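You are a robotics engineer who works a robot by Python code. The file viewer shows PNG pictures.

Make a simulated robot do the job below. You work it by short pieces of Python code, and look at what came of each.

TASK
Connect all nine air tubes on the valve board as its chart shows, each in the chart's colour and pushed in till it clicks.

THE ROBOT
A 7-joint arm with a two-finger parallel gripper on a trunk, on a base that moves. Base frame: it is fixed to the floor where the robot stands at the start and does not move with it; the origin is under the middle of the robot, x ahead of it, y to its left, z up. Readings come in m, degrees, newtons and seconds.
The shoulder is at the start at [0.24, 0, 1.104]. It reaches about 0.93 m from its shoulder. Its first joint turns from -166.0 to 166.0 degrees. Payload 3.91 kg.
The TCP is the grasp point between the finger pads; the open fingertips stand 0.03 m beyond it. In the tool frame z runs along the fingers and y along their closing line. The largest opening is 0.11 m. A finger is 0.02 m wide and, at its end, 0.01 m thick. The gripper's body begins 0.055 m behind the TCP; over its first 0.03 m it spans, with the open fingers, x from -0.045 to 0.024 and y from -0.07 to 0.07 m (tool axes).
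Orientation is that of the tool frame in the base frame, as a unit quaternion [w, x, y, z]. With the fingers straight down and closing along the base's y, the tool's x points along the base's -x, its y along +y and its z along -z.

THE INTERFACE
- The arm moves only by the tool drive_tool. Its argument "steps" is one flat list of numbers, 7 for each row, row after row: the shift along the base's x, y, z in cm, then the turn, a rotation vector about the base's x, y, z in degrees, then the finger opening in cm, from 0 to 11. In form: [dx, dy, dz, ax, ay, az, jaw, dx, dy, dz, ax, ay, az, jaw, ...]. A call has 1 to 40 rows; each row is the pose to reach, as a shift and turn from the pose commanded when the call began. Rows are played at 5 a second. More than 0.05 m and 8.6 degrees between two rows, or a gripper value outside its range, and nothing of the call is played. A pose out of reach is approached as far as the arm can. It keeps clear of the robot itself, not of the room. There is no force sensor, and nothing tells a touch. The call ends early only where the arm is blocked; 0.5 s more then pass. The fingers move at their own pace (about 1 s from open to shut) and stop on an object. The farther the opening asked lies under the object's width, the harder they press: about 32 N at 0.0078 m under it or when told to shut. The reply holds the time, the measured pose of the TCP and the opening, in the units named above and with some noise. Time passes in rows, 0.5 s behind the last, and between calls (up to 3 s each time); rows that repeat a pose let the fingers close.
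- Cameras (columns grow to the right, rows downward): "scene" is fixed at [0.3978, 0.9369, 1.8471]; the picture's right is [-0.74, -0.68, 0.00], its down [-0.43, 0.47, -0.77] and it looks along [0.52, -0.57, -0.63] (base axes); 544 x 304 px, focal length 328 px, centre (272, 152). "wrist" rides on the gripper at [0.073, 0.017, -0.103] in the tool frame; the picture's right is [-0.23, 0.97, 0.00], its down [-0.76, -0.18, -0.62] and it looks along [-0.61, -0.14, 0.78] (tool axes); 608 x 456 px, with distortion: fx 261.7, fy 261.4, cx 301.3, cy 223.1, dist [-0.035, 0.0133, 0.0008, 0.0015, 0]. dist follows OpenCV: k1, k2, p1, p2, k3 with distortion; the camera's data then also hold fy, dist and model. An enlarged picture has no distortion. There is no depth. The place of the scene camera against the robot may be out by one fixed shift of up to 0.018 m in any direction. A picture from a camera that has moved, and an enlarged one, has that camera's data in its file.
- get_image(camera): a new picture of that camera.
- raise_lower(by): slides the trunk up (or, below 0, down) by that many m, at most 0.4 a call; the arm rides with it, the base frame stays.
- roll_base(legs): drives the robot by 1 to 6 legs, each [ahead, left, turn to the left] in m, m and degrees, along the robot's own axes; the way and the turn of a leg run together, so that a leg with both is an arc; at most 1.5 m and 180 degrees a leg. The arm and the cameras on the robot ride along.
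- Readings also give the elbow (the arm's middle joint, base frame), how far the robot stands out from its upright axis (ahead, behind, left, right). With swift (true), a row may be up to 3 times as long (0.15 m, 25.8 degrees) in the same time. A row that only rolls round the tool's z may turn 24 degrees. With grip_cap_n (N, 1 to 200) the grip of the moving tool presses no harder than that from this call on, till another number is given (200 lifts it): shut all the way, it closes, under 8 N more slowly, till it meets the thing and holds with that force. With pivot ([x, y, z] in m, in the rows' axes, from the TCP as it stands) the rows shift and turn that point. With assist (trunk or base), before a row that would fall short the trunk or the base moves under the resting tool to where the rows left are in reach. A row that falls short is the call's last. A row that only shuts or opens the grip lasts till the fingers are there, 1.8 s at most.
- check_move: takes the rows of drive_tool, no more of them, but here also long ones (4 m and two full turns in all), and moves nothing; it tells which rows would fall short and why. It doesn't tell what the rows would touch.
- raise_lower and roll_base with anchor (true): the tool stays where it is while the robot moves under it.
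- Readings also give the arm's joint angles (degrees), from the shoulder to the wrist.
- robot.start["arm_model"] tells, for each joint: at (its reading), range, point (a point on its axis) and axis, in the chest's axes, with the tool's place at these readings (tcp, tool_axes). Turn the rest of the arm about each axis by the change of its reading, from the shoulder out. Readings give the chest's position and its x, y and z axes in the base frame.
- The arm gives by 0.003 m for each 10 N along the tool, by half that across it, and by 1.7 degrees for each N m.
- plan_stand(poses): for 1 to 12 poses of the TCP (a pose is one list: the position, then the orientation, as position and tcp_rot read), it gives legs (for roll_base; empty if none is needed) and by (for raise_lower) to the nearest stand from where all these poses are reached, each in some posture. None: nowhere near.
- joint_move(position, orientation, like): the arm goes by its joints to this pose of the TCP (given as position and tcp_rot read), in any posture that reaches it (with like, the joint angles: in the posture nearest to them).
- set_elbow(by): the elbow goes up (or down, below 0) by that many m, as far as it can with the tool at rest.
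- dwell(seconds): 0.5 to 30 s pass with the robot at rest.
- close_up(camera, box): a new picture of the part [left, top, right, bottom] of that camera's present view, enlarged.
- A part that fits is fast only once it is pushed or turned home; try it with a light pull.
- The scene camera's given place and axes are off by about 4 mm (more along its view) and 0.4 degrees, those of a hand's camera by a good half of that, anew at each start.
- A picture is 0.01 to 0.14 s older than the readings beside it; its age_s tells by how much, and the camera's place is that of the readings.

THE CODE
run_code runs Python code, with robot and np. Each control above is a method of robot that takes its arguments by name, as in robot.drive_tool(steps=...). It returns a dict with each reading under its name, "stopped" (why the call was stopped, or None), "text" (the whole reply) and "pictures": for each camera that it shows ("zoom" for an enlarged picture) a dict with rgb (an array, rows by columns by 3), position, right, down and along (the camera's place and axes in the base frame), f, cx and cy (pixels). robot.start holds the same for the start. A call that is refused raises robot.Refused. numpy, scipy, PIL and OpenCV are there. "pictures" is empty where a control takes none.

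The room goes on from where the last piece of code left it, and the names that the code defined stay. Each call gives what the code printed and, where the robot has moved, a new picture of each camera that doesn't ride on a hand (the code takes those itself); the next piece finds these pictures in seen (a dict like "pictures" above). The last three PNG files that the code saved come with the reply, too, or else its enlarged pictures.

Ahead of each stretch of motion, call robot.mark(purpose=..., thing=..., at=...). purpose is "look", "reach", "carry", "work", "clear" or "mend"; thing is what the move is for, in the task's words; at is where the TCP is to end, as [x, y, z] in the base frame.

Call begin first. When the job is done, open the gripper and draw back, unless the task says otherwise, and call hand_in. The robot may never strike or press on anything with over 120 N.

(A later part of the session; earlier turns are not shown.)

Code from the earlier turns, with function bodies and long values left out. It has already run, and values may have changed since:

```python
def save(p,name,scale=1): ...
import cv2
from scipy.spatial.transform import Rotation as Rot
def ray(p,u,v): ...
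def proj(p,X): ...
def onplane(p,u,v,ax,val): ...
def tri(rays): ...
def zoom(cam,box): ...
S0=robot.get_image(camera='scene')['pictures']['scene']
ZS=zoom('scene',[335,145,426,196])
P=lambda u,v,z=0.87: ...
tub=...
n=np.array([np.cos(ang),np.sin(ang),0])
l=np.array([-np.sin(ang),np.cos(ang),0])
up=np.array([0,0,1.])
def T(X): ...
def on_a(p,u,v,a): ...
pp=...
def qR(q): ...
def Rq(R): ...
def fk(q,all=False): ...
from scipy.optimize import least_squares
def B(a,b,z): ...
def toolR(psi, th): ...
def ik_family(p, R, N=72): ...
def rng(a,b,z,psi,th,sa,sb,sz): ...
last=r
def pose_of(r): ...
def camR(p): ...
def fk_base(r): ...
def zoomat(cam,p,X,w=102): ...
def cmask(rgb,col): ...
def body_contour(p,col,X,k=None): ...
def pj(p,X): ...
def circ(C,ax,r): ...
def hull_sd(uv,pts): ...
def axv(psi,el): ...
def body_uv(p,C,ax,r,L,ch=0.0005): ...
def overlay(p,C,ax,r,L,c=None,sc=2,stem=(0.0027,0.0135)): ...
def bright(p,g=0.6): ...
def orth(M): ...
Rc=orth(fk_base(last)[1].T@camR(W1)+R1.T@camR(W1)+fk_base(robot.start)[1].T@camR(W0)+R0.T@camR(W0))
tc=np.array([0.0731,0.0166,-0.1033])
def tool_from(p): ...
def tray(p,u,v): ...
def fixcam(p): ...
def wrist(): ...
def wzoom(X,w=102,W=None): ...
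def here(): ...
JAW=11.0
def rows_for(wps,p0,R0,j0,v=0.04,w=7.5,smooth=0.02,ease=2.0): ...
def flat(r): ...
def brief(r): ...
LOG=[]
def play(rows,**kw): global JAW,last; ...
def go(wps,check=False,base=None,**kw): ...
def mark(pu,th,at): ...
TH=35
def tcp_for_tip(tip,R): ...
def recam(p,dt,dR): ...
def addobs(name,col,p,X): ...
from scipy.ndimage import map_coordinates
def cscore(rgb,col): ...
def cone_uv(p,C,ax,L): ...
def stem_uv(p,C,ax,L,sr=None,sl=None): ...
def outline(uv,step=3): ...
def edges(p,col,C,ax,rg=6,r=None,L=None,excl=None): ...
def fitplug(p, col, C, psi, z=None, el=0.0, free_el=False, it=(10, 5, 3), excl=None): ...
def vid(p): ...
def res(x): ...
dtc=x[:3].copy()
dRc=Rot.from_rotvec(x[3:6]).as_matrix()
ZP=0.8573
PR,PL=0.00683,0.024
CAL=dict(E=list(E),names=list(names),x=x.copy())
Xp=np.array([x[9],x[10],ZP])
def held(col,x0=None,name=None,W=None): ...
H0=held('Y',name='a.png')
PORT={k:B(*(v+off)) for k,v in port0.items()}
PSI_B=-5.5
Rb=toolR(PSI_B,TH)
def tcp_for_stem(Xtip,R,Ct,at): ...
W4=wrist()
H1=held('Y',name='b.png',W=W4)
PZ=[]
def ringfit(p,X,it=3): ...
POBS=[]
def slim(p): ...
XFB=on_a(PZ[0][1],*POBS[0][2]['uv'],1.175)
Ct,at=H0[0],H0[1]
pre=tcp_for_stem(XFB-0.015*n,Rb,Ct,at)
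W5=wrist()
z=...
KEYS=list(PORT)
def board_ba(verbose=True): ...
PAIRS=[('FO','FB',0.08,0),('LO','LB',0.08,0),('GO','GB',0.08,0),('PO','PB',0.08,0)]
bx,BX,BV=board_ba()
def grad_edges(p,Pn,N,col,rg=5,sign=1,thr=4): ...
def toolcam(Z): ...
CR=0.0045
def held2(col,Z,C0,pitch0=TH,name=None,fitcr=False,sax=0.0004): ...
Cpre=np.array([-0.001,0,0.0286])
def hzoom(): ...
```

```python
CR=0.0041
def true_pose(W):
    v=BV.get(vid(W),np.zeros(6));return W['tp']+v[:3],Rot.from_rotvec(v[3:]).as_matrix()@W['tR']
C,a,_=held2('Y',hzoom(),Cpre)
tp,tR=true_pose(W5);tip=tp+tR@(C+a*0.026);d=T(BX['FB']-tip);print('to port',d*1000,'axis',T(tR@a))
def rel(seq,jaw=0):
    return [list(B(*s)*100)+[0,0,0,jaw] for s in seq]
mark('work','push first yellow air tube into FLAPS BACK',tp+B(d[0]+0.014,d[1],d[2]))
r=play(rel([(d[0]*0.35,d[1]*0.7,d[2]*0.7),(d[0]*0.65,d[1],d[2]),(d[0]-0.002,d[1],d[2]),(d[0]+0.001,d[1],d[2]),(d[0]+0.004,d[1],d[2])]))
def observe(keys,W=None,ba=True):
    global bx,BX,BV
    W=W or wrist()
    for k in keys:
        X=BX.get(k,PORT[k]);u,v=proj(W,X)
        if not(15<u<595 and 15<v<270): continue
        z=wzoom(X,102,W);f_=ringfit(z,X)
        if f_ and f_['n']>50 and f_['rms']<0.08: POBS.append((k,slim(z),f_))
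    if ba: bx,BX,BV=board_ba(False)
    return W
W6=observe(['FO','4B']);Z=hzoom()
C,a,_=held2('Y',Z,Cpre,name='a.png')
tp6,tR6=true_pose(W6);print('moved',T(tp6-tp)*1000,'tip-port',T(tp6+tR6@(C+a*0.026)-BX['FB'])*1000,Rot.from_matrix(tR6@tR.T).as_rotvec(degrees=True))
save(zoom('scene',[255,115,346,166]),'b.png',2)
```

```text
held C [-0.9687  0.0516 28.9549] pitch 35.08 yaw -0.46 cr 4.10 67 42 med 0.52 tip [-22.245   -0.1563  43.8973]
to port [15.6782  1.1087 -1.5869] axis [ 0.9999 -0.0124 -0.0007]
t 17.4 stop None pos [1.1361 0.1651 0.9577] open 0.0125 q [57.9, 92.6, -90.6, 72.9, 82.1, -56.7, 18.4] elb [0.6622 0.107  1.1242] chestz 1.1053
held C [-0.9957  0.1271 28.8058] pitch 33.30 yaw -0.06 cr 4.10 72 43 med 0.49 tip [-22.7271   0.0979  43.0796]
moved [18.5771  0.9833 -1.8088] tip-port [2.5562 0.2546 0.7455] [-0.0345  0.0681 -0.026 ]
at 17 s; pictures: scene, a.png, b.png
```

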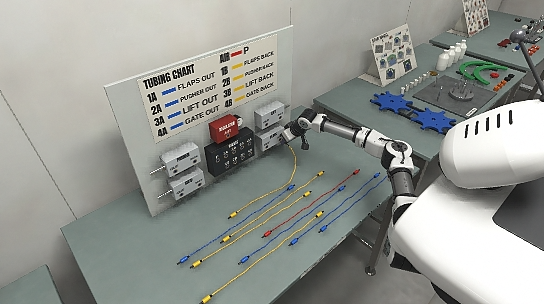

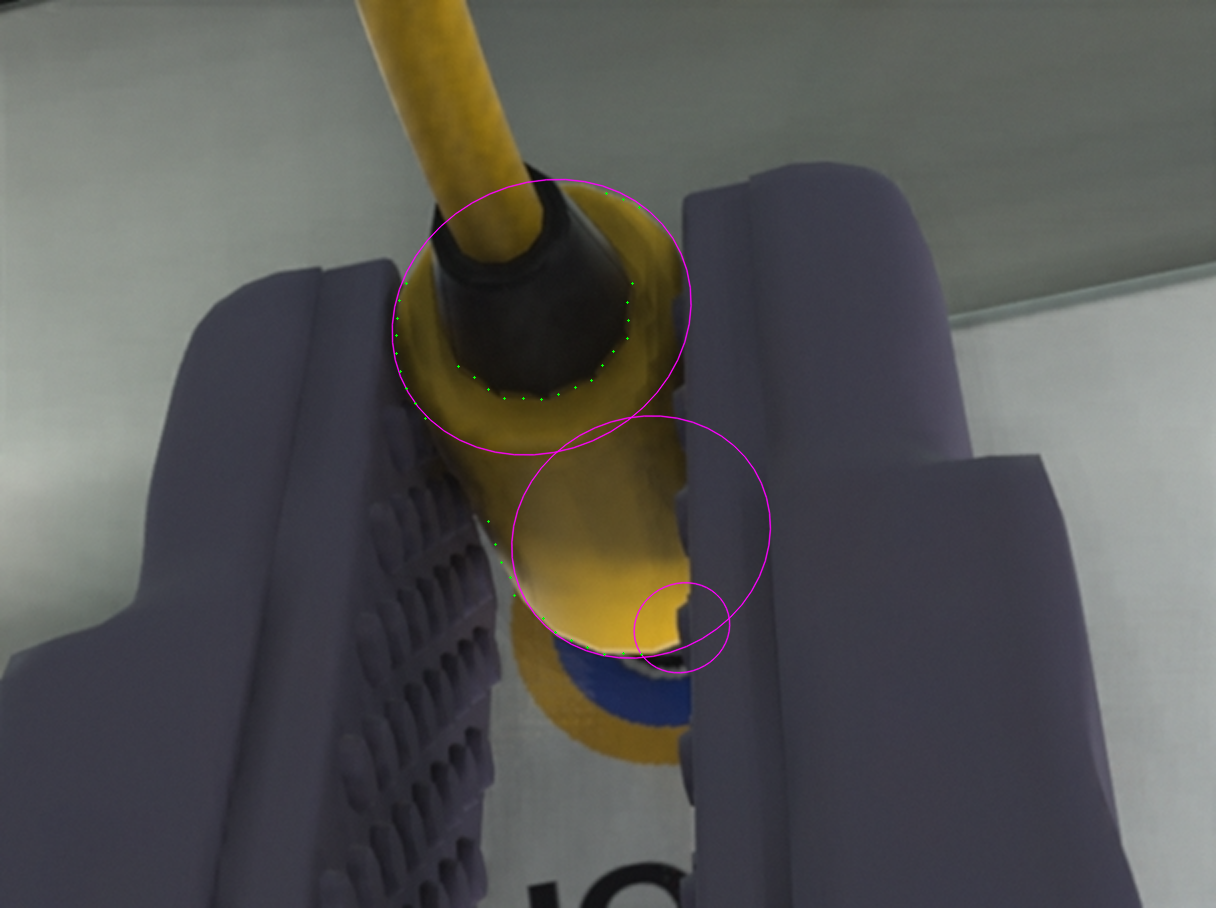

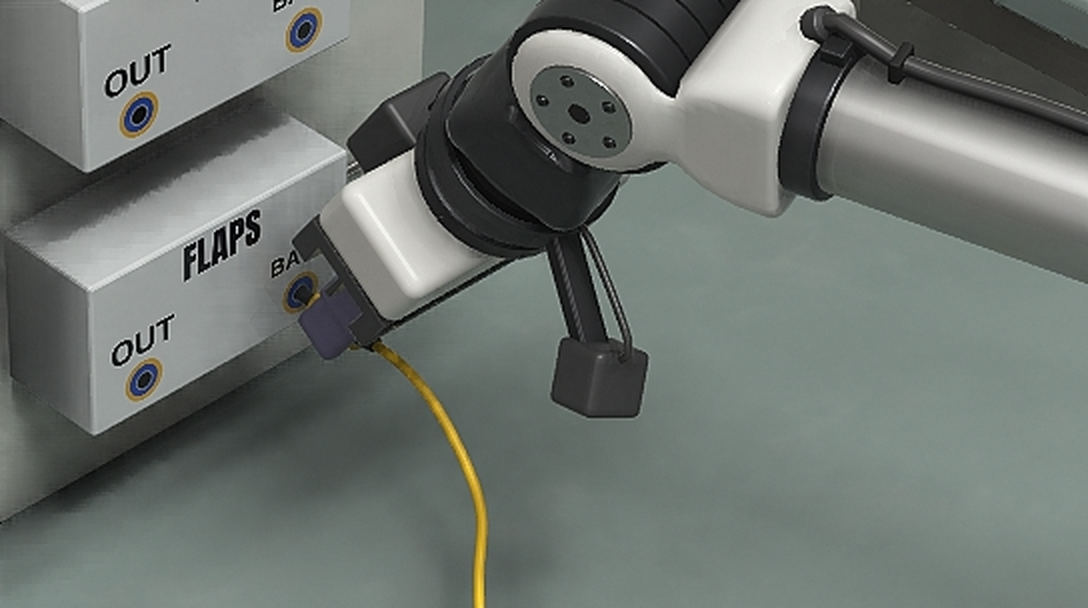

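```python
r=play(rel([(0.003,0,0.0005),(0.006,0,0.0005),(0.008,0,0.0005)]))
def status(k,col,keys,name='a.png',C0=None,sax=0.0004):
    W=observe(keys);Z=hzoom();C,a,_=held2(col,Z,Cpre if C0 is None else C0,name=name,sax=sax)
    tp,tR=true_pose(W);e=T(tp+tR@(C+a*0.026)-BX[k]);print('tcp',T(tp),'tip-port',e*1000,'rot',T(Rot.from_matrix(tR@Rb.T).as_rotvec(degrees=True)));return e,tp,tR
print(T(tp6));e,tp7,_=status('FB','Y',['FO','4B'])
save(zoom('scene',[255,115,346,166]),'b.png',2)
```

```text
t 18.3 stop None pos [1.1417 0.1642 0.9579] open 0.0125 q [56.7, 92.3, -90.1, 70.6, 82.9, -57.3, 17.1] elb [0.6678 0.1128 1.1205] chestz 1.1062
[1.1362 0.1648 0.9575]
held C [-0.9654  0.171  28.7341] pitch 33.16 yaw 0.04 cr 4.11 66 43 med 0.52 tip [-22.7309   0.1894  42.9559]
tcp [1.1417 0.1649 0.9578] tip-port [7.9485 0.3583 0.8355] rot [ 0.0667  0.4781 -0.2877]
at 18 s; pictures: scene, a.png, b.png
```

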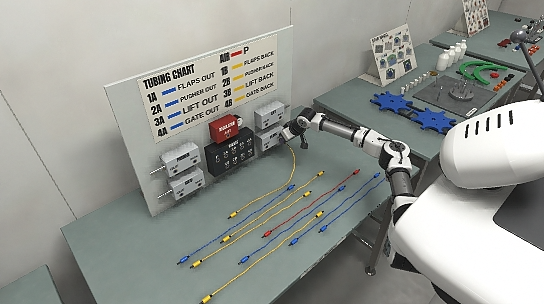

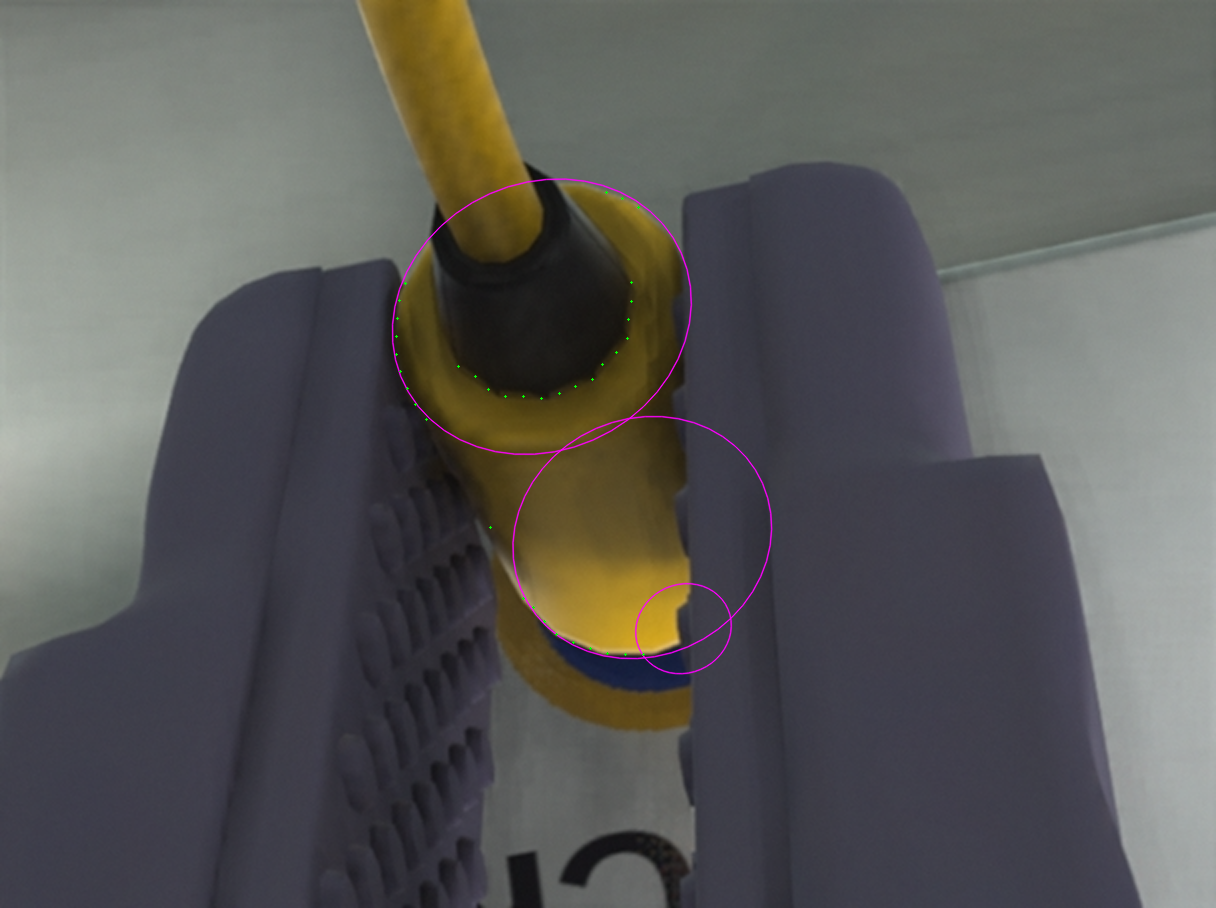

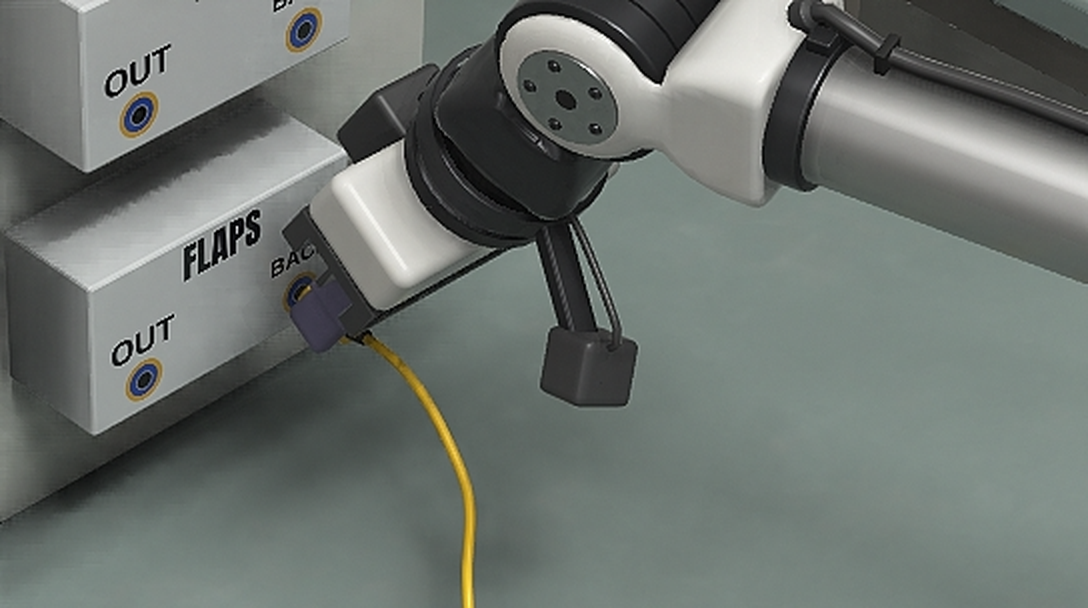

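```python
r=play(rel([(0.003,0,0),(0.006,0,0)]))
e,tp8,_=status('FB','Y',['FO','4B'])
save(zoom('scene',[255,115,346,166]),'b.png',2)
```

```text
t 18.9 stop None pos [1.1464 0.1655 0.9584] open 0.0125 q [55.5, 92.2, -89.9, 68.8, 83.2, -57.7, 16.1] elb [0.6731 0.1165 1.1177] chestz 1.1063
held C [-1.0106  0.0955 28.957 ] pitch 33.47 yaw -0.13 cr 4.10 68 42 med 0.46 tip [-22.6981   0.0358  43.2974]
tcp [1.146  0.1646 0.9585] tip-port [12.4044 -0.1197  0.9136] rot [ 0.0927  0.6972 -0.3212]
at 19 s; pictures: scene, a.png, b.png
```

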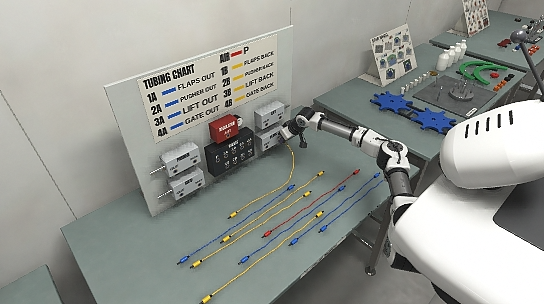

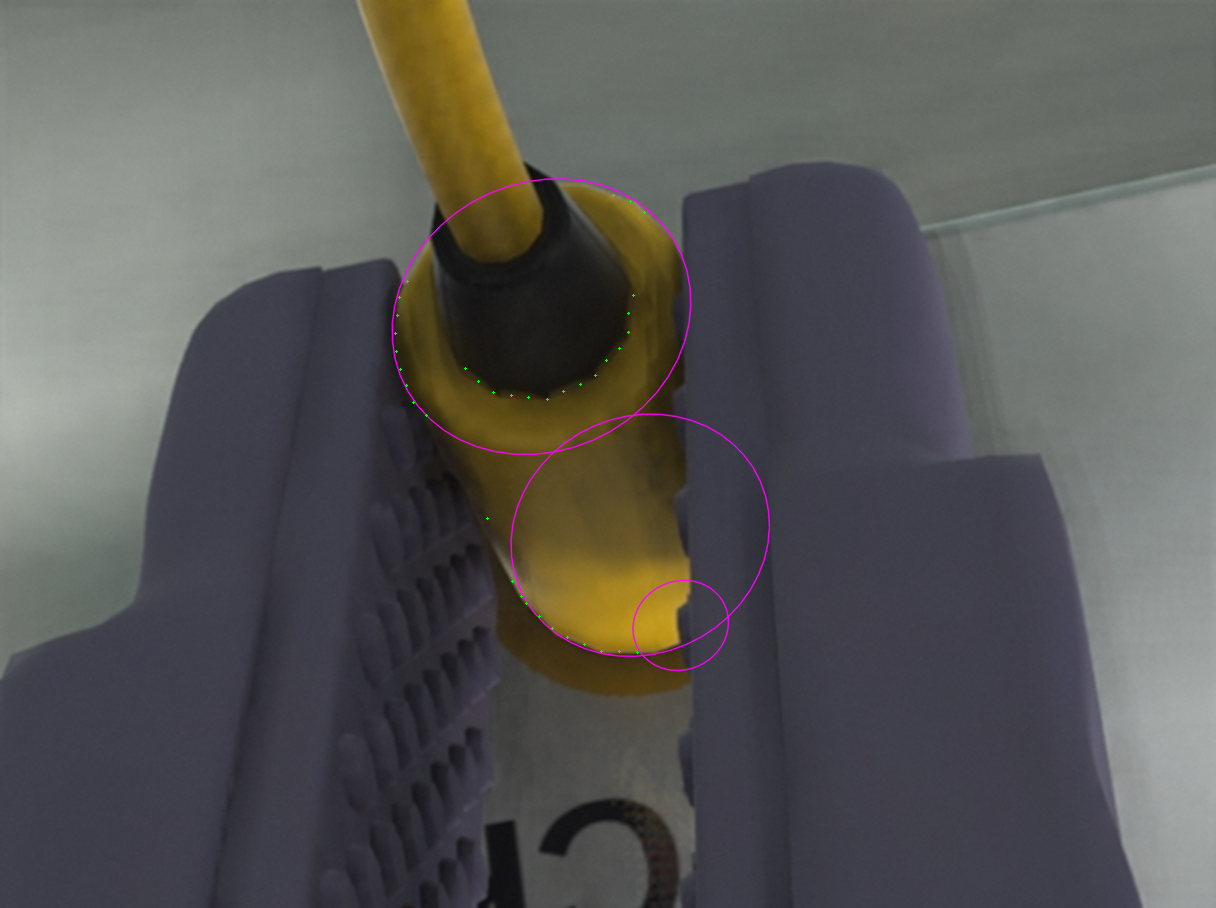

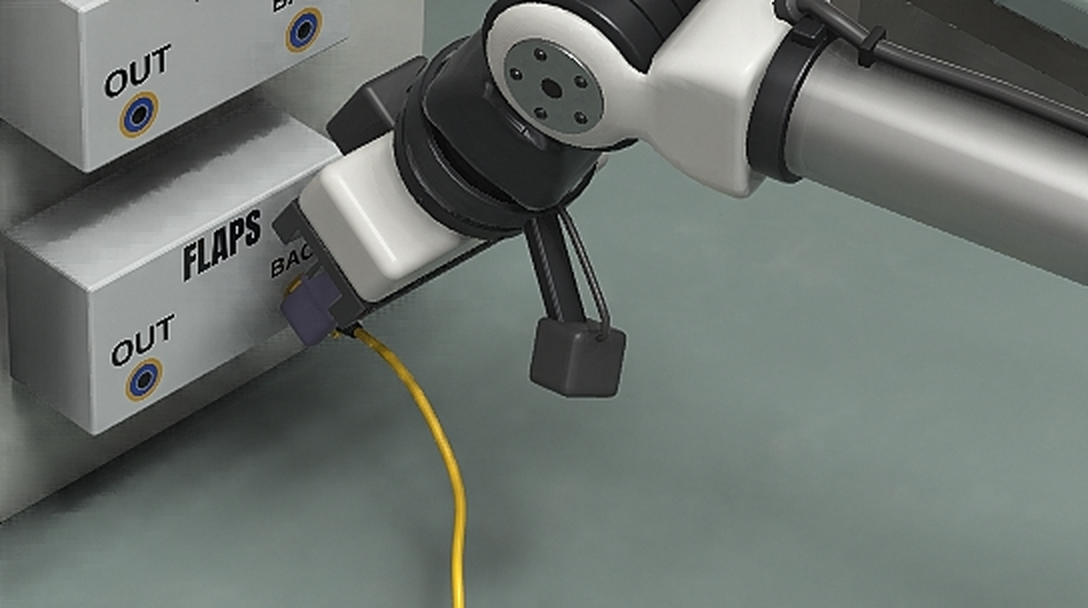

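```python
r=play(rel([(0.003,0,0)]))
e,tp9,_=status('FB','Y',['FO','4B'])
```

```text
t 19.4 stop None pos [1.1466 0.1655 0.9586] open 0.0125 q [55.1, 92.1, -89.8, 68.0, 83.6, -58.2, 15.5] elb [0.676  0.1176 1.1204] chestz 1.1062
held C [-0.9507  0.08   28.8916] pitch 33.57 yaw -0.28 cr 4.10 64 42 med 0.49 tip [-22.6143  -0.0455  43.2676]
tcp [1.1473 0.1649 0.9583] tip-port [13.2314  0.2019  0.4407] rot [ 0.1692  1.0449 -0.115 ]
at 19 s; pictures: scene, a.png
```

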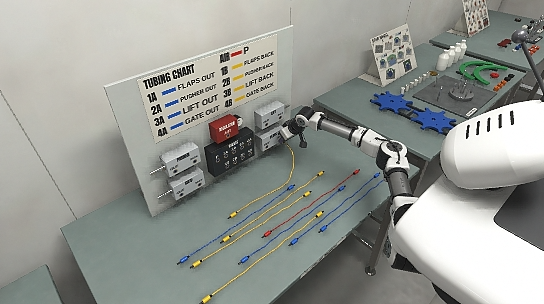

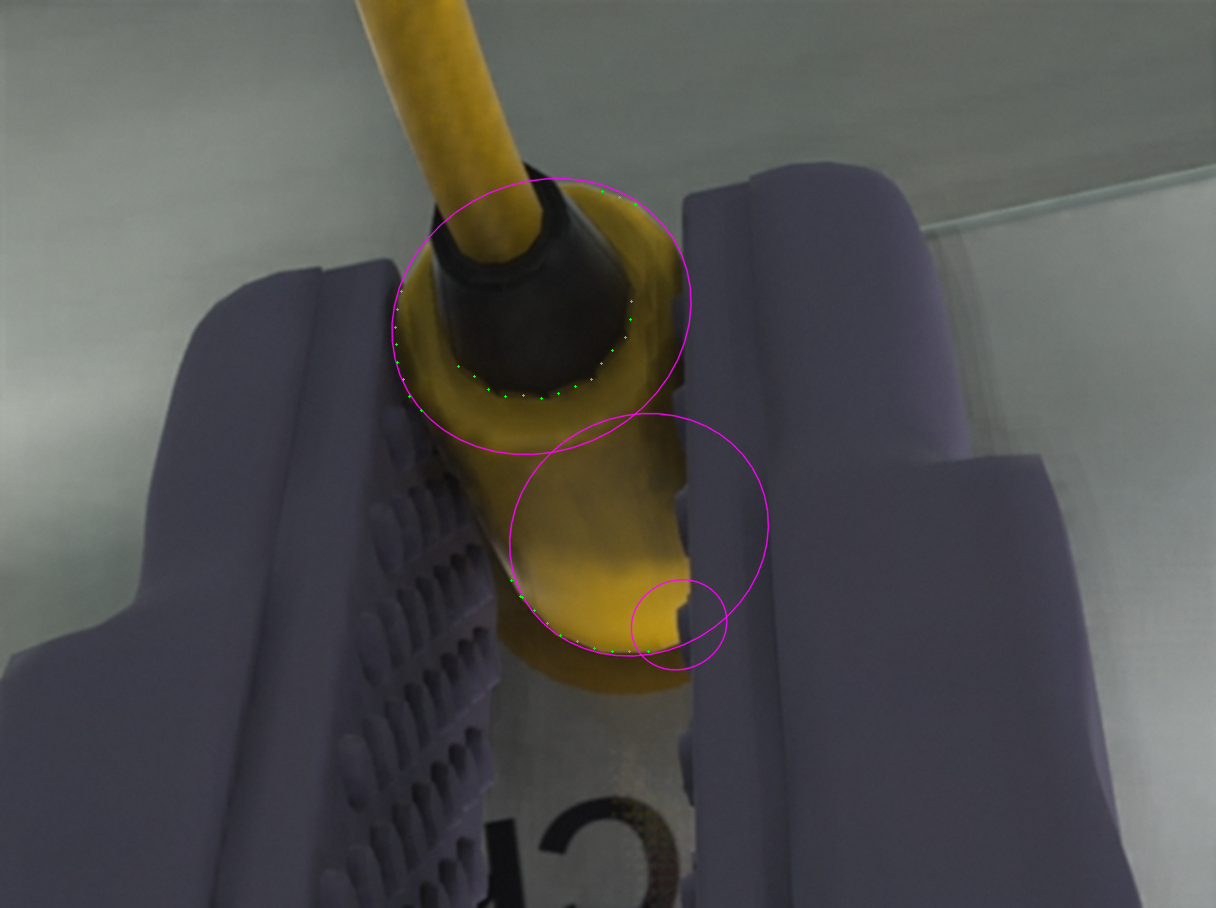

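```python
mark('work','light pull on the tube in FLAPS BACK',tp9)
r=play(rel([(-0.006,0,0),(-0.011,0,0)]))
e,tp10,_=status('FB','Y',['FO','4B'])
```

```text
t 20.1 stop None pos [1.1459 0.1656 0.958 ] open 0.0125 q [56.5, 93.5, -91.3, 70.4, 83.9, -55.7, 17.4] elb [0.6711 0.1128 1.122 ] chestz 1.101
held C [-1.0069  0.0717 28.9674] pitch 34.42 yaw -0.10 cr 4.10 70 42 med 0.50 tip [-22.4555   0.0281  43.6628]
tcp [1.1462 0.1651 0.9578] tip-port [12.7935  0.1058  0.5847] rot [ 0.0757 -0.48   -0.3903]
at 20 s; pictures: scene, a.png
```

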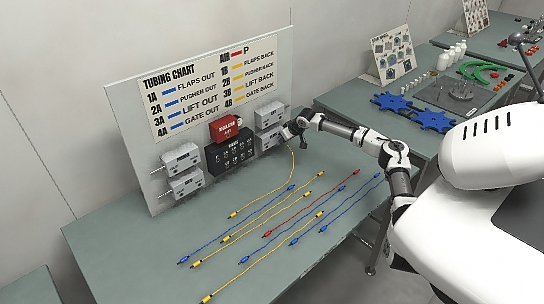

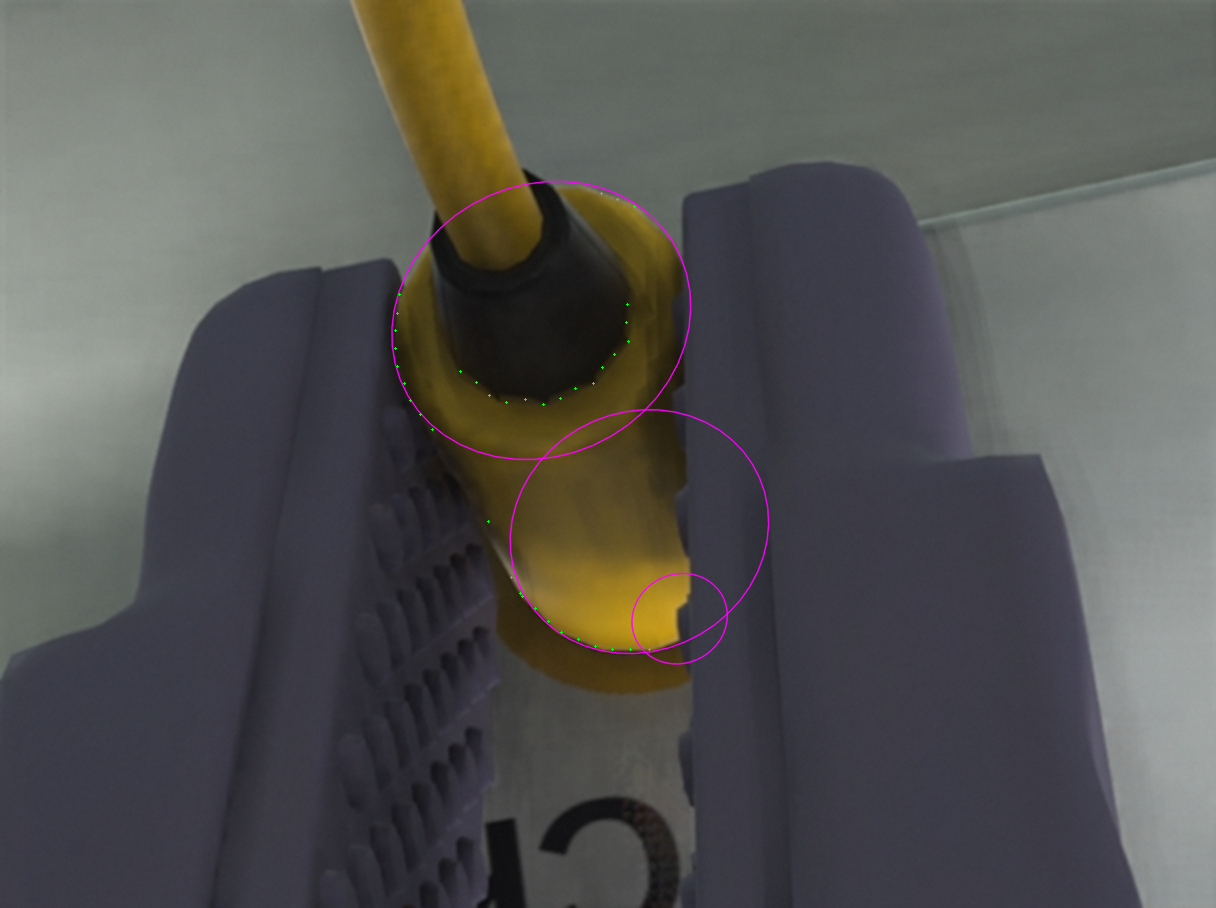

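```python
SP=[]
for k in ['FB','FO','4B']:
    p,u,v=pp[k];SP.append((slim(p),np.array([u,v])/2,k))
cx_=CAL['x']
for i,(uv,pz) in zip([1,2,3],[((253,321),ZS),((497,361),ZS),((755,258),ZS)]):
    SP.append((slim(pz),np.array(uv)/2,np.array([cx_[9+3*i],cx_[10+3*i],ZP])))
SP.append((slim(S0),np.array([810,393])/2.5,Xp.copy()))
SC=np.zeros(6)
def sfix(p,x=None):
    x=SC if x is None else x;q=dict(p);q['position']=p['position']+x[:3];q['right'],q['down'],q['along']=(Rot.from_rotvec(x[3:]).as_matrix()@orth(camR(p))).T;return q
def scene_cal():
    global SC
    def res(x):
        out=[x[:3]/0.012,x[3:]/np.radians(0.35)]
        for p,uv,X in SP:
            X=BX[X] if isinstance(X,str) else X
            out.append((pj(sfix(p,x),X)[0]-uv)/1.0)
        return np.concatenate(out)
    o=least_squares(res,SC,x_scale=0.001);SC=o.x;print('scene',SC[:3]*1000,np.degrees(SC[3:]),np.abs(o.fun[6:]).max())
    for k,(p,u,v) in pp.items():
        q=sfix(p);X=on_a(q,u/2,v/2,bx[6]);X=on_a(q,u/2,v/2,bx[6]+bx[7]*(X@l-0.42));PORT[k]=X
scene_cal()
for k in KEYS: print(k,T(PORT[k]))
def scene(): return sfix(robot.get_image(camera='scene')['pictures']['scene'])
def szoom(X,w=91):
    S=scene();return sfix(zoomat('scene',S,X,w))
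def sfit(col,X,psi,name=None):
    Z=szoom(X);c=body_contour(Z,col,X);X=onplane(Z,*c[1],2,ZP)
    xx,e,rms=fitplug(Z,col,X,np.radians(psi),z=ZP,it=(6,4,3))
    if name: save(overlay(Z,xx[:3],axv(xx[3],0),PR,PL,e),name)
    print('scene plug',T(xx[:3]),np.degrees(xx[3]),len(e),round(rms,2));return xx[:3],np.degrees(xx[3])
TAB={}
for k,(a_,b_) in tub.items():
    TAB[k+'L']=onplane(sfix(S0),a_[0]/2.5,a_[1]/2.5,2,ZP);TAB[k+'R']=onplane(sfix(S0),b_[0]/2.5,b_[1]/2.5,2,ZP);print(k,T(TAB[k+'L']),T(TAB[k+'R']))
Xp2,psi2=sfit('Y',TAB['Y1L'],85,'a.png')
```

```text
scene [ 6.8536 17.1094 -5.9948] [ 0.2506 -0.0658  0.0558] 0.6106665457967893
P [1.1761 0.5002 1.0033]
1A [1.1762 0.4604 1.0029]
2A [1.1763 0.4198 1.0028]
3A [1.1764 0.38   1.0028]
4A [1.1765 0.3401 1.0034]
1B [1.1762 0.46   0.9468]
2B [1.1763 0.4203 0.947 ]
3B [1.1764 0.3799 0.9475]
4B [1.1765 0.34   0.9473]
AIR [1.1762 0.4403 1.0937]
PO [1.1756 0.6749 1.0543]
PB [1.1758 0.5952 1.0539]
GO [1.1756 0.6743 0.9341]
GB [1.1758 0.5947 0.9341]
LO [1.1768 0.2454 1.0544]
LB [1.177  0.1657 1.0543]
FO [1.1768 0.2452 0.9349]
FB [1.177  0.165  0.9343]
Y1 [1.0265 0.5474 0.8573] [1.0142 0.037  0.8573]
B1 [0.979  0.7953 0.8573] [0.9797 0.2842 0.8573]
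Y2 [0.9521 0.6406 0.8573] [0.9519 0.1297 0.8573]
Y3 [0.9374 0.774  0.8573] [0.908  0.2629 0.8573]
R [0.8691 0.5152 0.8573] [0.8532 0.0093 0.8573]
B2 [0.8407 0.6445 0.8573] [0.8337 0.1335 0.8573]
Y4 [0.8125 0.8145 0.8573] [0.8038 0.3043 0.8573]
B3 [0.7805 0.4684 0.8573] [ 0.7826 -0.0418  0.8573]
B4 [0.747  0.3484 0.8573] [ 0.7494 -0.1599  0.8573]
scene plug [1.0219 0.5553 0.8573] 87.20242216145583 34 0.49
at 20 s; pictures: a.png
```

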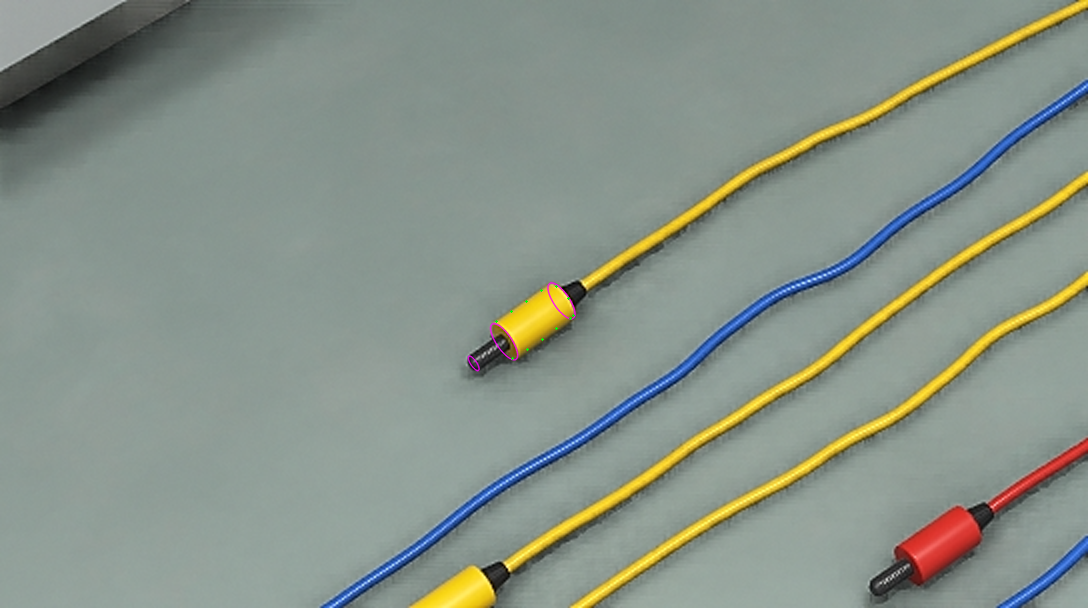

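```python
CMDp=tp+B(d[0]+0.010,d[1],d[2]+0.0005);CMDR=tR.copy()
print(T(CMDp),T(tp10))
ENV=np.array([[x_,y_,0.03] for x_ in(-.01,.01) for y_ in(-.025,.025)]+[[x_,y_,z_] for x_ in(-.026,.026) for y_ in(-.072,.072) for z_ in(-.055,-.13)]+[[-.05,y_,z_] for y_ in(-.035,.035) for z_ in(-.07,-.135)]+[[.073+x_,.017+y_,-.103+z_] for x_ in(-.02,.035) for y_ in(-.025,.025) for z_ in(-.035,.015)]+[[.065*np.cos(t),.065*np.sin(t),z_] for t in np.arange(8)*np.pi/4 for z_ in(-.15,-.26)])
def clearance(rows):
    am,zm,ab=[],[],[]
    for r_ in rows:
        p=CMDp+np.array(r_[:3])/100;R=Rot.from_rotvec(r_[3:6],degrees=True).as_matrix()@CMDR;E_=p+ENV@R.T
        am.append(1.176-(E_@n).max());zm.append(E_[:,2].min()-0.8503);ab.append(1.176-(E_[4:]@n).max())
    return 'face mm',np.round(np.array(am)*1000).astype(int).tolist(),'body',int(min(ab)*1000),'table',int(min(zm)*1000)
def play(rows,**kw):
    global JAW,last,CMDp,CMDR
    r=robot.drive_tool(steps=flat(rows),**kw);JAW=float(rows[-1][6]);last=r;LOG.append(r['text']);brief(r)
    CMDp=CMDp+np.array(rows[-1][:3])/100;CMDR=Rot.from_rotvec(rows[-1][3:6],degrees=True).as_matrix()@CMDR
    extra=[x for x in r['text'].split('\n') if x.split(':')[0] not in r]
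    if extra: print(extra)
    if r['stopped'] or extra: raise RuntimeError('stopped: %s'%r['text'])
    return r
def plan(wps,**kw):
    rows=rows_for(wps,CMDp,CMDR,JAW,**kw);t=robot.check_move(steps=flat(rows))['text'];print(len(rows),t,clearance(rows))
    if t!='every row is in reach': raise RuntimeError(t)
    return rows
def settle(W=None,g=0.3):
    global CMDp,CMDR
    W=W or wrist();e=W['tp']-CMDp;rv=Rot.from_matrix(W['tR']@CMDR.T).as_rotvec()
    print('err',T(e)*1000,np.degrees(rv));CMDp=CMDp+g*e;CMDR=Rot.from_rotvec(g*rv).as_matrix()@CMDR;return W
def release(thing,jaw=2.5,fwd=0.0027):
    mark('clear',thing,CMDp+fwd*n-0.045*CMDR[:,2])
    s=list(fwd*n*100);play([s+[0,0,0,0],s+[0,0,0,jaw]])
def hover_pose(X,psi,back=0.05,th=None):
    R=toolR(psi,th or TH);return tcp_for_tip(X,R)-back*R[:,2],R
release('first yellow air tube in FLAPS BACK')
hov,Rg=hover_pose(Xp2,psi2)
rows=plan([(CMDp-0.05*CMDR[:,2]-0.005*n,CMDR,2.5,0.025),(B(1.04,0.33,1.02),toolR(35,TH),2.6),(hov,Rg,2.6)])
mark('reach','first yellow air tube, other plug',hov)
play(rows);W=settle()
def wfit(col,X,psi,W,name='a.png',z=ZP):
    Z=wzoom(X,120,W);c=body_contour(Z,col,X);X1=onplane(Z,*c[1],2,z)
    xx,e,rms=fitplug(Z,col,X1,np.radians(psi),z=z,it=(25,12,6,3))
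    xf,ef,rmsf=fitplug(Z,col,xx[:3],xx[3],free_el=True,it=(5,3))
    print('plug',T(xx[:3]),round(np.degrees(xx[3]),2),len(e),round(rms,2),'| free',T(xf[:3]),np.degrees(xf[3:]),round(rmsf,2))
    save(overlay(Z,xf[:3],axv(xf[3],xf[4]),PR,PL,ef,sc=1),name);return xx,xf
xx,xf=wfit('Y',Xp2,psi2,W);save(W,'b.png',1)
save(szoom(BX['FB']),'c.png',2)
```

```text
[1.1433 0.165  0.9583] [1.1462 0.1651 0.9578]
t 21.0 stop None pos [1.1459 0.1654 0.9581] open 0.0251 q [56.2, 93.3, -91.0, 69.7, 84.4, -56.2, 16.8] elb [0.6691 0.1133 1.1208] chestz 1.1011
17 every row is in reach ('face mm', [8, 20, 34, 46, 56, 67, 79, 90, 94, 91, 86, 83, 81, 79, 79, 78, 75], 'body', 32, 'table', 42)
t 24.9 stop None pos [1.0232 0.5096 0.921 ] open 0.0251 q [40.5, 81.4, -82.7, 81.6, 108.8, -75.3, -54.9] elb [0.7359 0.186  1.0567] chestz 1.1062
err [-0.632  -0.2353 -2.158 ] [-0.1479  0.341   0.2771]
plug [1.0215 0.5543 0.8573] 86.88 128 0.42 | free [1.0216 0.5546 0.8571] [87.063   0.8721] 0.36
at 25 s; pictures: scene, a.png, b.png, c.png
```

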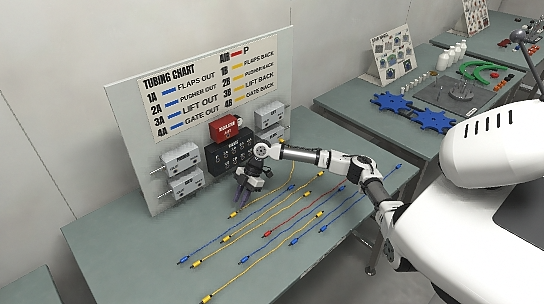

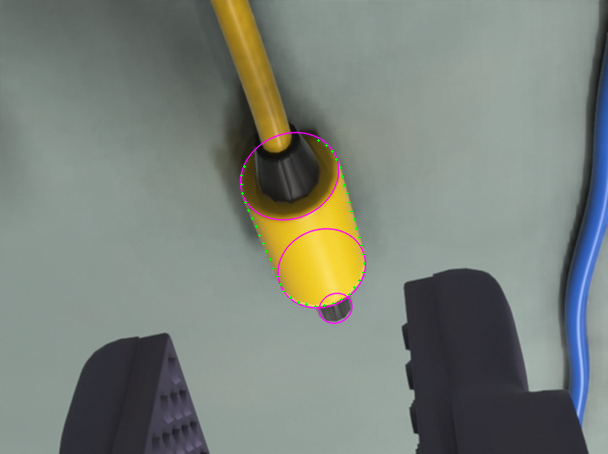

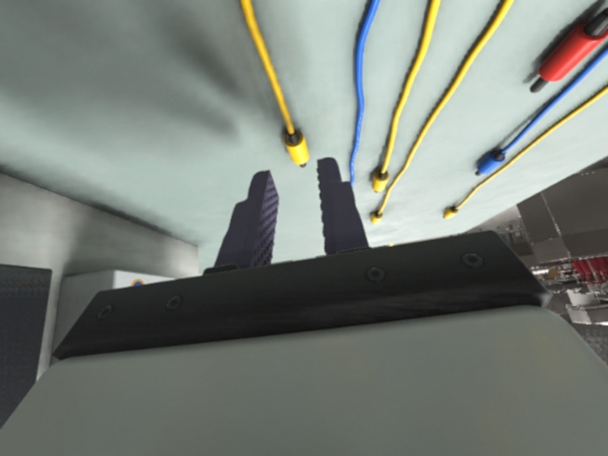

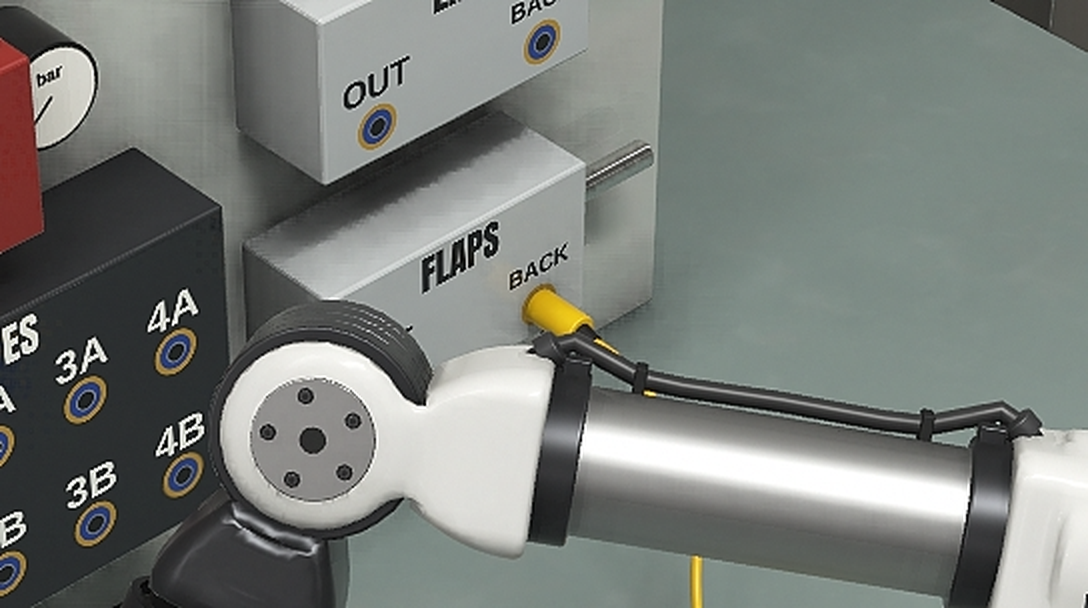

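```python
NOM={'P':(.50,1.003),'1A':(.46,1.003),'2A':(.42,1.003),'3A':(.38,1.003),'4A':(.34,1.003),'1B':(.46,.947),'2B':(.42,.947),'3B':(.38,.947),'4B':(.34,.947),'AIR':(.44,1.0937),
'PO':(.675,1.054),'PB':(.595,1.054),'GO':(.675,.934),'GB':(.595,.934),'LO':(.245,1.054),'LB':(.165,1.054),'FO':(.245,.934),'FB':(.165,.934)}
GRP={k:('V' if k[0] in '1234' or k=='P' else k[0]) for k in NOM}
def board_ba(verbose=True):
    vs=sorted(set(vid(p) for k,p,f in POBS));ks=KEYS;nk=len(ks)
    cal0=CAL['x'][:6];sg=np.array([.0004,.0004,.0006,.0007,.001,.0012]);N0=np.array([NOM[k] for k in ks]);gs=sorted(set(GRP.values()));gi=[gs.index(GRP[k]) for k in ks]
    i1=11+2*nk;i2=i1+2*len(gs)
    def unpack(x):
        a0,yaw,rad=x[6:9];Pk=N0+x[9:11]+x[11:i1].reshape(-1,2)+x[i1:i2].reshape(-1,2)[gi];V=x[i2:].reshape(-1,6)
        return {k:B(a0+yaw*(Pk[i,0]-0.42),Pk[i,0],Pk[i,1]) for i,k in enumerate(ks)},V,rad
    vi=np.array([vs.index(vid(p)) for k,p,f in POBS]);ki=[ks.index(k) for k,p,f in POBS]
    TP=np.array([p['tp'] for k,p,f in POBS]);TR=np.array([p['tR'] for k,p,f in POBS]);F=np.array([[p['f'],p['cx'],p['cy']] for k,p,f in POBS])
    UV=np.array([f['uv'] for k,p,f in POBS]);REL=np.array([f['rel'] for k,p,f in POBS]);Wt=np.array([(120/f['n'])**2 for k,p,f in POBS])
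    def res(x):
        X,V,rad=unpack(x);XX=np.array([X[k] for k in ks])[ki];dR=Rot.from_rotvec(x[3:6]).as_matrix()
        R=Rot.from_rotvec(V[vi,3:]).as_matrix()@TR;pos=TP+V[vi,:3]+R@(tc+x[:3]);C=R@(dR@Rc);d=np.einsum('nij,ni->nj',C,XX-pos)
        uv=F[:,1:]+F[:,:1]*d[:,:2]/d[:,2:]
        return np.concatenate([(x[:6]-cal0)/sg,[x[7]/0.01],x[9:11]/0.005,x[11:i1]/0.00025,x[i1:i2]/0.0007,((uv-UV)/(0.4*Wt[:,None])).ravel(),(rad/((XX-pos)@n)/REL-1)/(0.003*Wt),V[:,:3].ravel()/0.0003,V[:,3:].ravel()/np.radians(0.07)])
    x0=np.concatenate([cal0,[1.1762,0,0.0068],np.zeros(i2-9+6*len(vs))])
    o=least_squares(res,x0,x_scale=0.001*np.ones(len(x0)),loss='soft_l1',f_scale=2,max_nfev=12);X,V,rad=unpack(o.x)
    if verbose:
        print('cal',o.x[:3]*1000,np.degrees(o.x[3:6]),'a0,yaw,rad',o.x[6],np.degrees(o.x[7]),rad*1000,'rms',np.sqrt(np.mean(o.fun**2)))
        print({k:np.round(T(X[k]),4).tolist() for k in ks})
    return o.x,X,dict(zip(vs,V))
bx,BX,BV=board_ba()
def grasp(thing,col,xx,dz=-0.0008,th=None):
    global Cpre
    X=xx[:3];R=toolR(np.degrees(xx[3]),th or TH);g=tcp_for_tip(X+[0,0,dz],R)
    mark('reach',thing,g);play(plan([(g,R,JAW)],v=0.02));W=settle()
    Z=wzoom(X,102,W);xf,e,rms=fitplug(Z,col,X,xx[3],free_el=True,it=(20,10,5,3))
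    c1=W['tR'].T@(xf[:3]-W['tp']);c2=W['tR'].T@(X-W['tp']);print('in tool',c1*1000,c2*1000,np.degrees(xf[3:]),round(rms,2))
    save(overlay(Z,xf[:3],axv(xf[3],xf[4]),PR,PL,e,sc=1),'g.png')
    Cpre=(c1+c2)/2;ok=np.linalg.norm(c1-c2)<0.003 and abs(Cpre[1])<0.003 and 0.0265<Cpre[2]<0.0305 and abs(Cpre[0])<0.003
    if not ok: raise RuntimeError('plug not where expected')
    Cpre[1]=0
    play([[0,0,0,0,0,0,0]]);return held2(col,hzoom(),Cpre)
C,a,_=grasp('first yellow air tube, other plug','Y',xx)
BIAS=B(0,0.0001,0.0004)
def pre_pose(k,C,a,so=0.012):
    pitch=np.degrees(np.arctan2(a[2],-a[0]));R=toolR(PSI_B,float(np.clip(pitch,28,45)))
    return tcp_for_stem(BX[k]+BIAS-so*n,R,C,a),R
pre,Rp=pre_pose('1B',C,a)
rows=plan([(CMDp+B(0,-0.01,0.045),CMDR,0,0.03),(pre-0.045*n,Rp,0),(pre,Rp,0,0.02)])
mark('carry','first yellow air tube to 1B',pre);play(rows);W=settle()
observe(['2B','3B','4B','GB','P','1A','2A','3A','4A'],W);print([o[0] for o in POBS if vid(o[1])==vid(W)])
C,a,_=held2('Y',hzoom(),Cpre,name='a.png');save(W,'b.png',2)
tp,tR=true_pose(W);d=T(BX['1B']+BIAS-(tp+tR@(C+a*0.026)));print('to port',d*1000,'axis',T(tR@a),T(BX['1B']),BV[vid(W)]*1000)
```

```text
cal [-1.0074  2.6259  0.5047] [ 0.1927 -0.1287 -0.2619] a0,yaw,rad 1.1763601012415308 -0.002920427887262576 6.811567373255595 rms 0.6703490051661679
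{'P': [1.1764, 0.5, 1.0032], '1A': [1.1764, 0.46, 1.0032], '2A': [1.1764, 0.42, 1.0032], '3A': [1.1764, 0.38, 1.0032], '4A': [1.1764, 0.34, 1.0032], '1B': [1.1764, 0.46, 0.9472], '2B': [1.1764, 0.42, 0.9472], '3B': [1.1764, 0.38, 0.9472], '4B': [1.1764, 0.34, 0.9472], 'AIR': [1.1764, 0.4399, 1.094], 'PO': [1.1763, 0.6749, 1.0543], 'PB': [1.1764, 0.5949, 1.0543], 'GO': [1.1763, 0.6749, 0.9343], 'GB': [1.1764, 0.5949, 0.9343], 'LO': [1.1764, 0.2449, 1.0543], 'LB': [1.1764, 0.1649, 1.0543], 'FO': [1.1764, 0.2448, 0.9344], 'FB': [1.1764, 0.1648, 0.9347]}
5 every row is in reach ('face mm', [76, 76, 77, 78, 78], 'body', 75, 'table', 0)
t 26.2 stop None pos [1.0219 0.5382 0.8799] open 0.0251 q [38.2, 79.1, -85.7, 81.6, 106.3, -71.0, -53.6] elb [0.7423 0.2038 1.0381] chestz 1.1049
err [-0.7182 -1.0631 -0.5333] [-0.0858  0.4808 -0.0081]
in tool [-0.3843 -0.528  28.2736] [-1.6721 -0.9518 29.491 ] [86.7317  0.0533] 0.4
t 27.2 stop None pos [1.0219 0.5383 0.8797] open 0.0125 q [38.2, 79.1, -85.7, 81.6, 106.3, -71.0, -53.6] elb [0.7423 0.2038 1.0381] chestz 1.1049
held C [-0.3864  0.0545 28.4117] pitch 34.69 yaw 0.21 cr 4.11 79 43 med 0.55 tip [-21.7657   0.1505  43.2077]
19 every row is in reach ('face mm', [78, 78, 80, 78, 77, 76, 77, 79, 81, 84, 84, 81, 78, 76, 74, 64, 47, 34, 29], 'body', 52, 'table', 7)
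t 31.5 stop None pos [1.1235 0.4605 0.9713] open 0.0125 q [36.9, 98.5, -93.4, 87.2, 70.6, -65.5, 56.5] elb [0.7474 0.206  1.1526] chestz 1.1021
err [ 1.2157  0.1439 -0.1481] [ 0.2936 -0.0127  0.3131]
['3B', '4B', 'GB']
held C [-0.6161  0.0169 29.0175] pitch 34.73 yaw 0.07 cr 4.11 85 42 med 0.47 tip [-21.9837   0.0475  43.8305]
to port [10.2294 -0.7932  0.6556] axis [ 1.      0.0067 -0.0011] [1.1762 0.4599 0.9473] [-0.0732  0.281  -0.0756  0.0553  0.0011  0.0211]
at 31 s; pictures: scene, g.png, a.png, b.png
```

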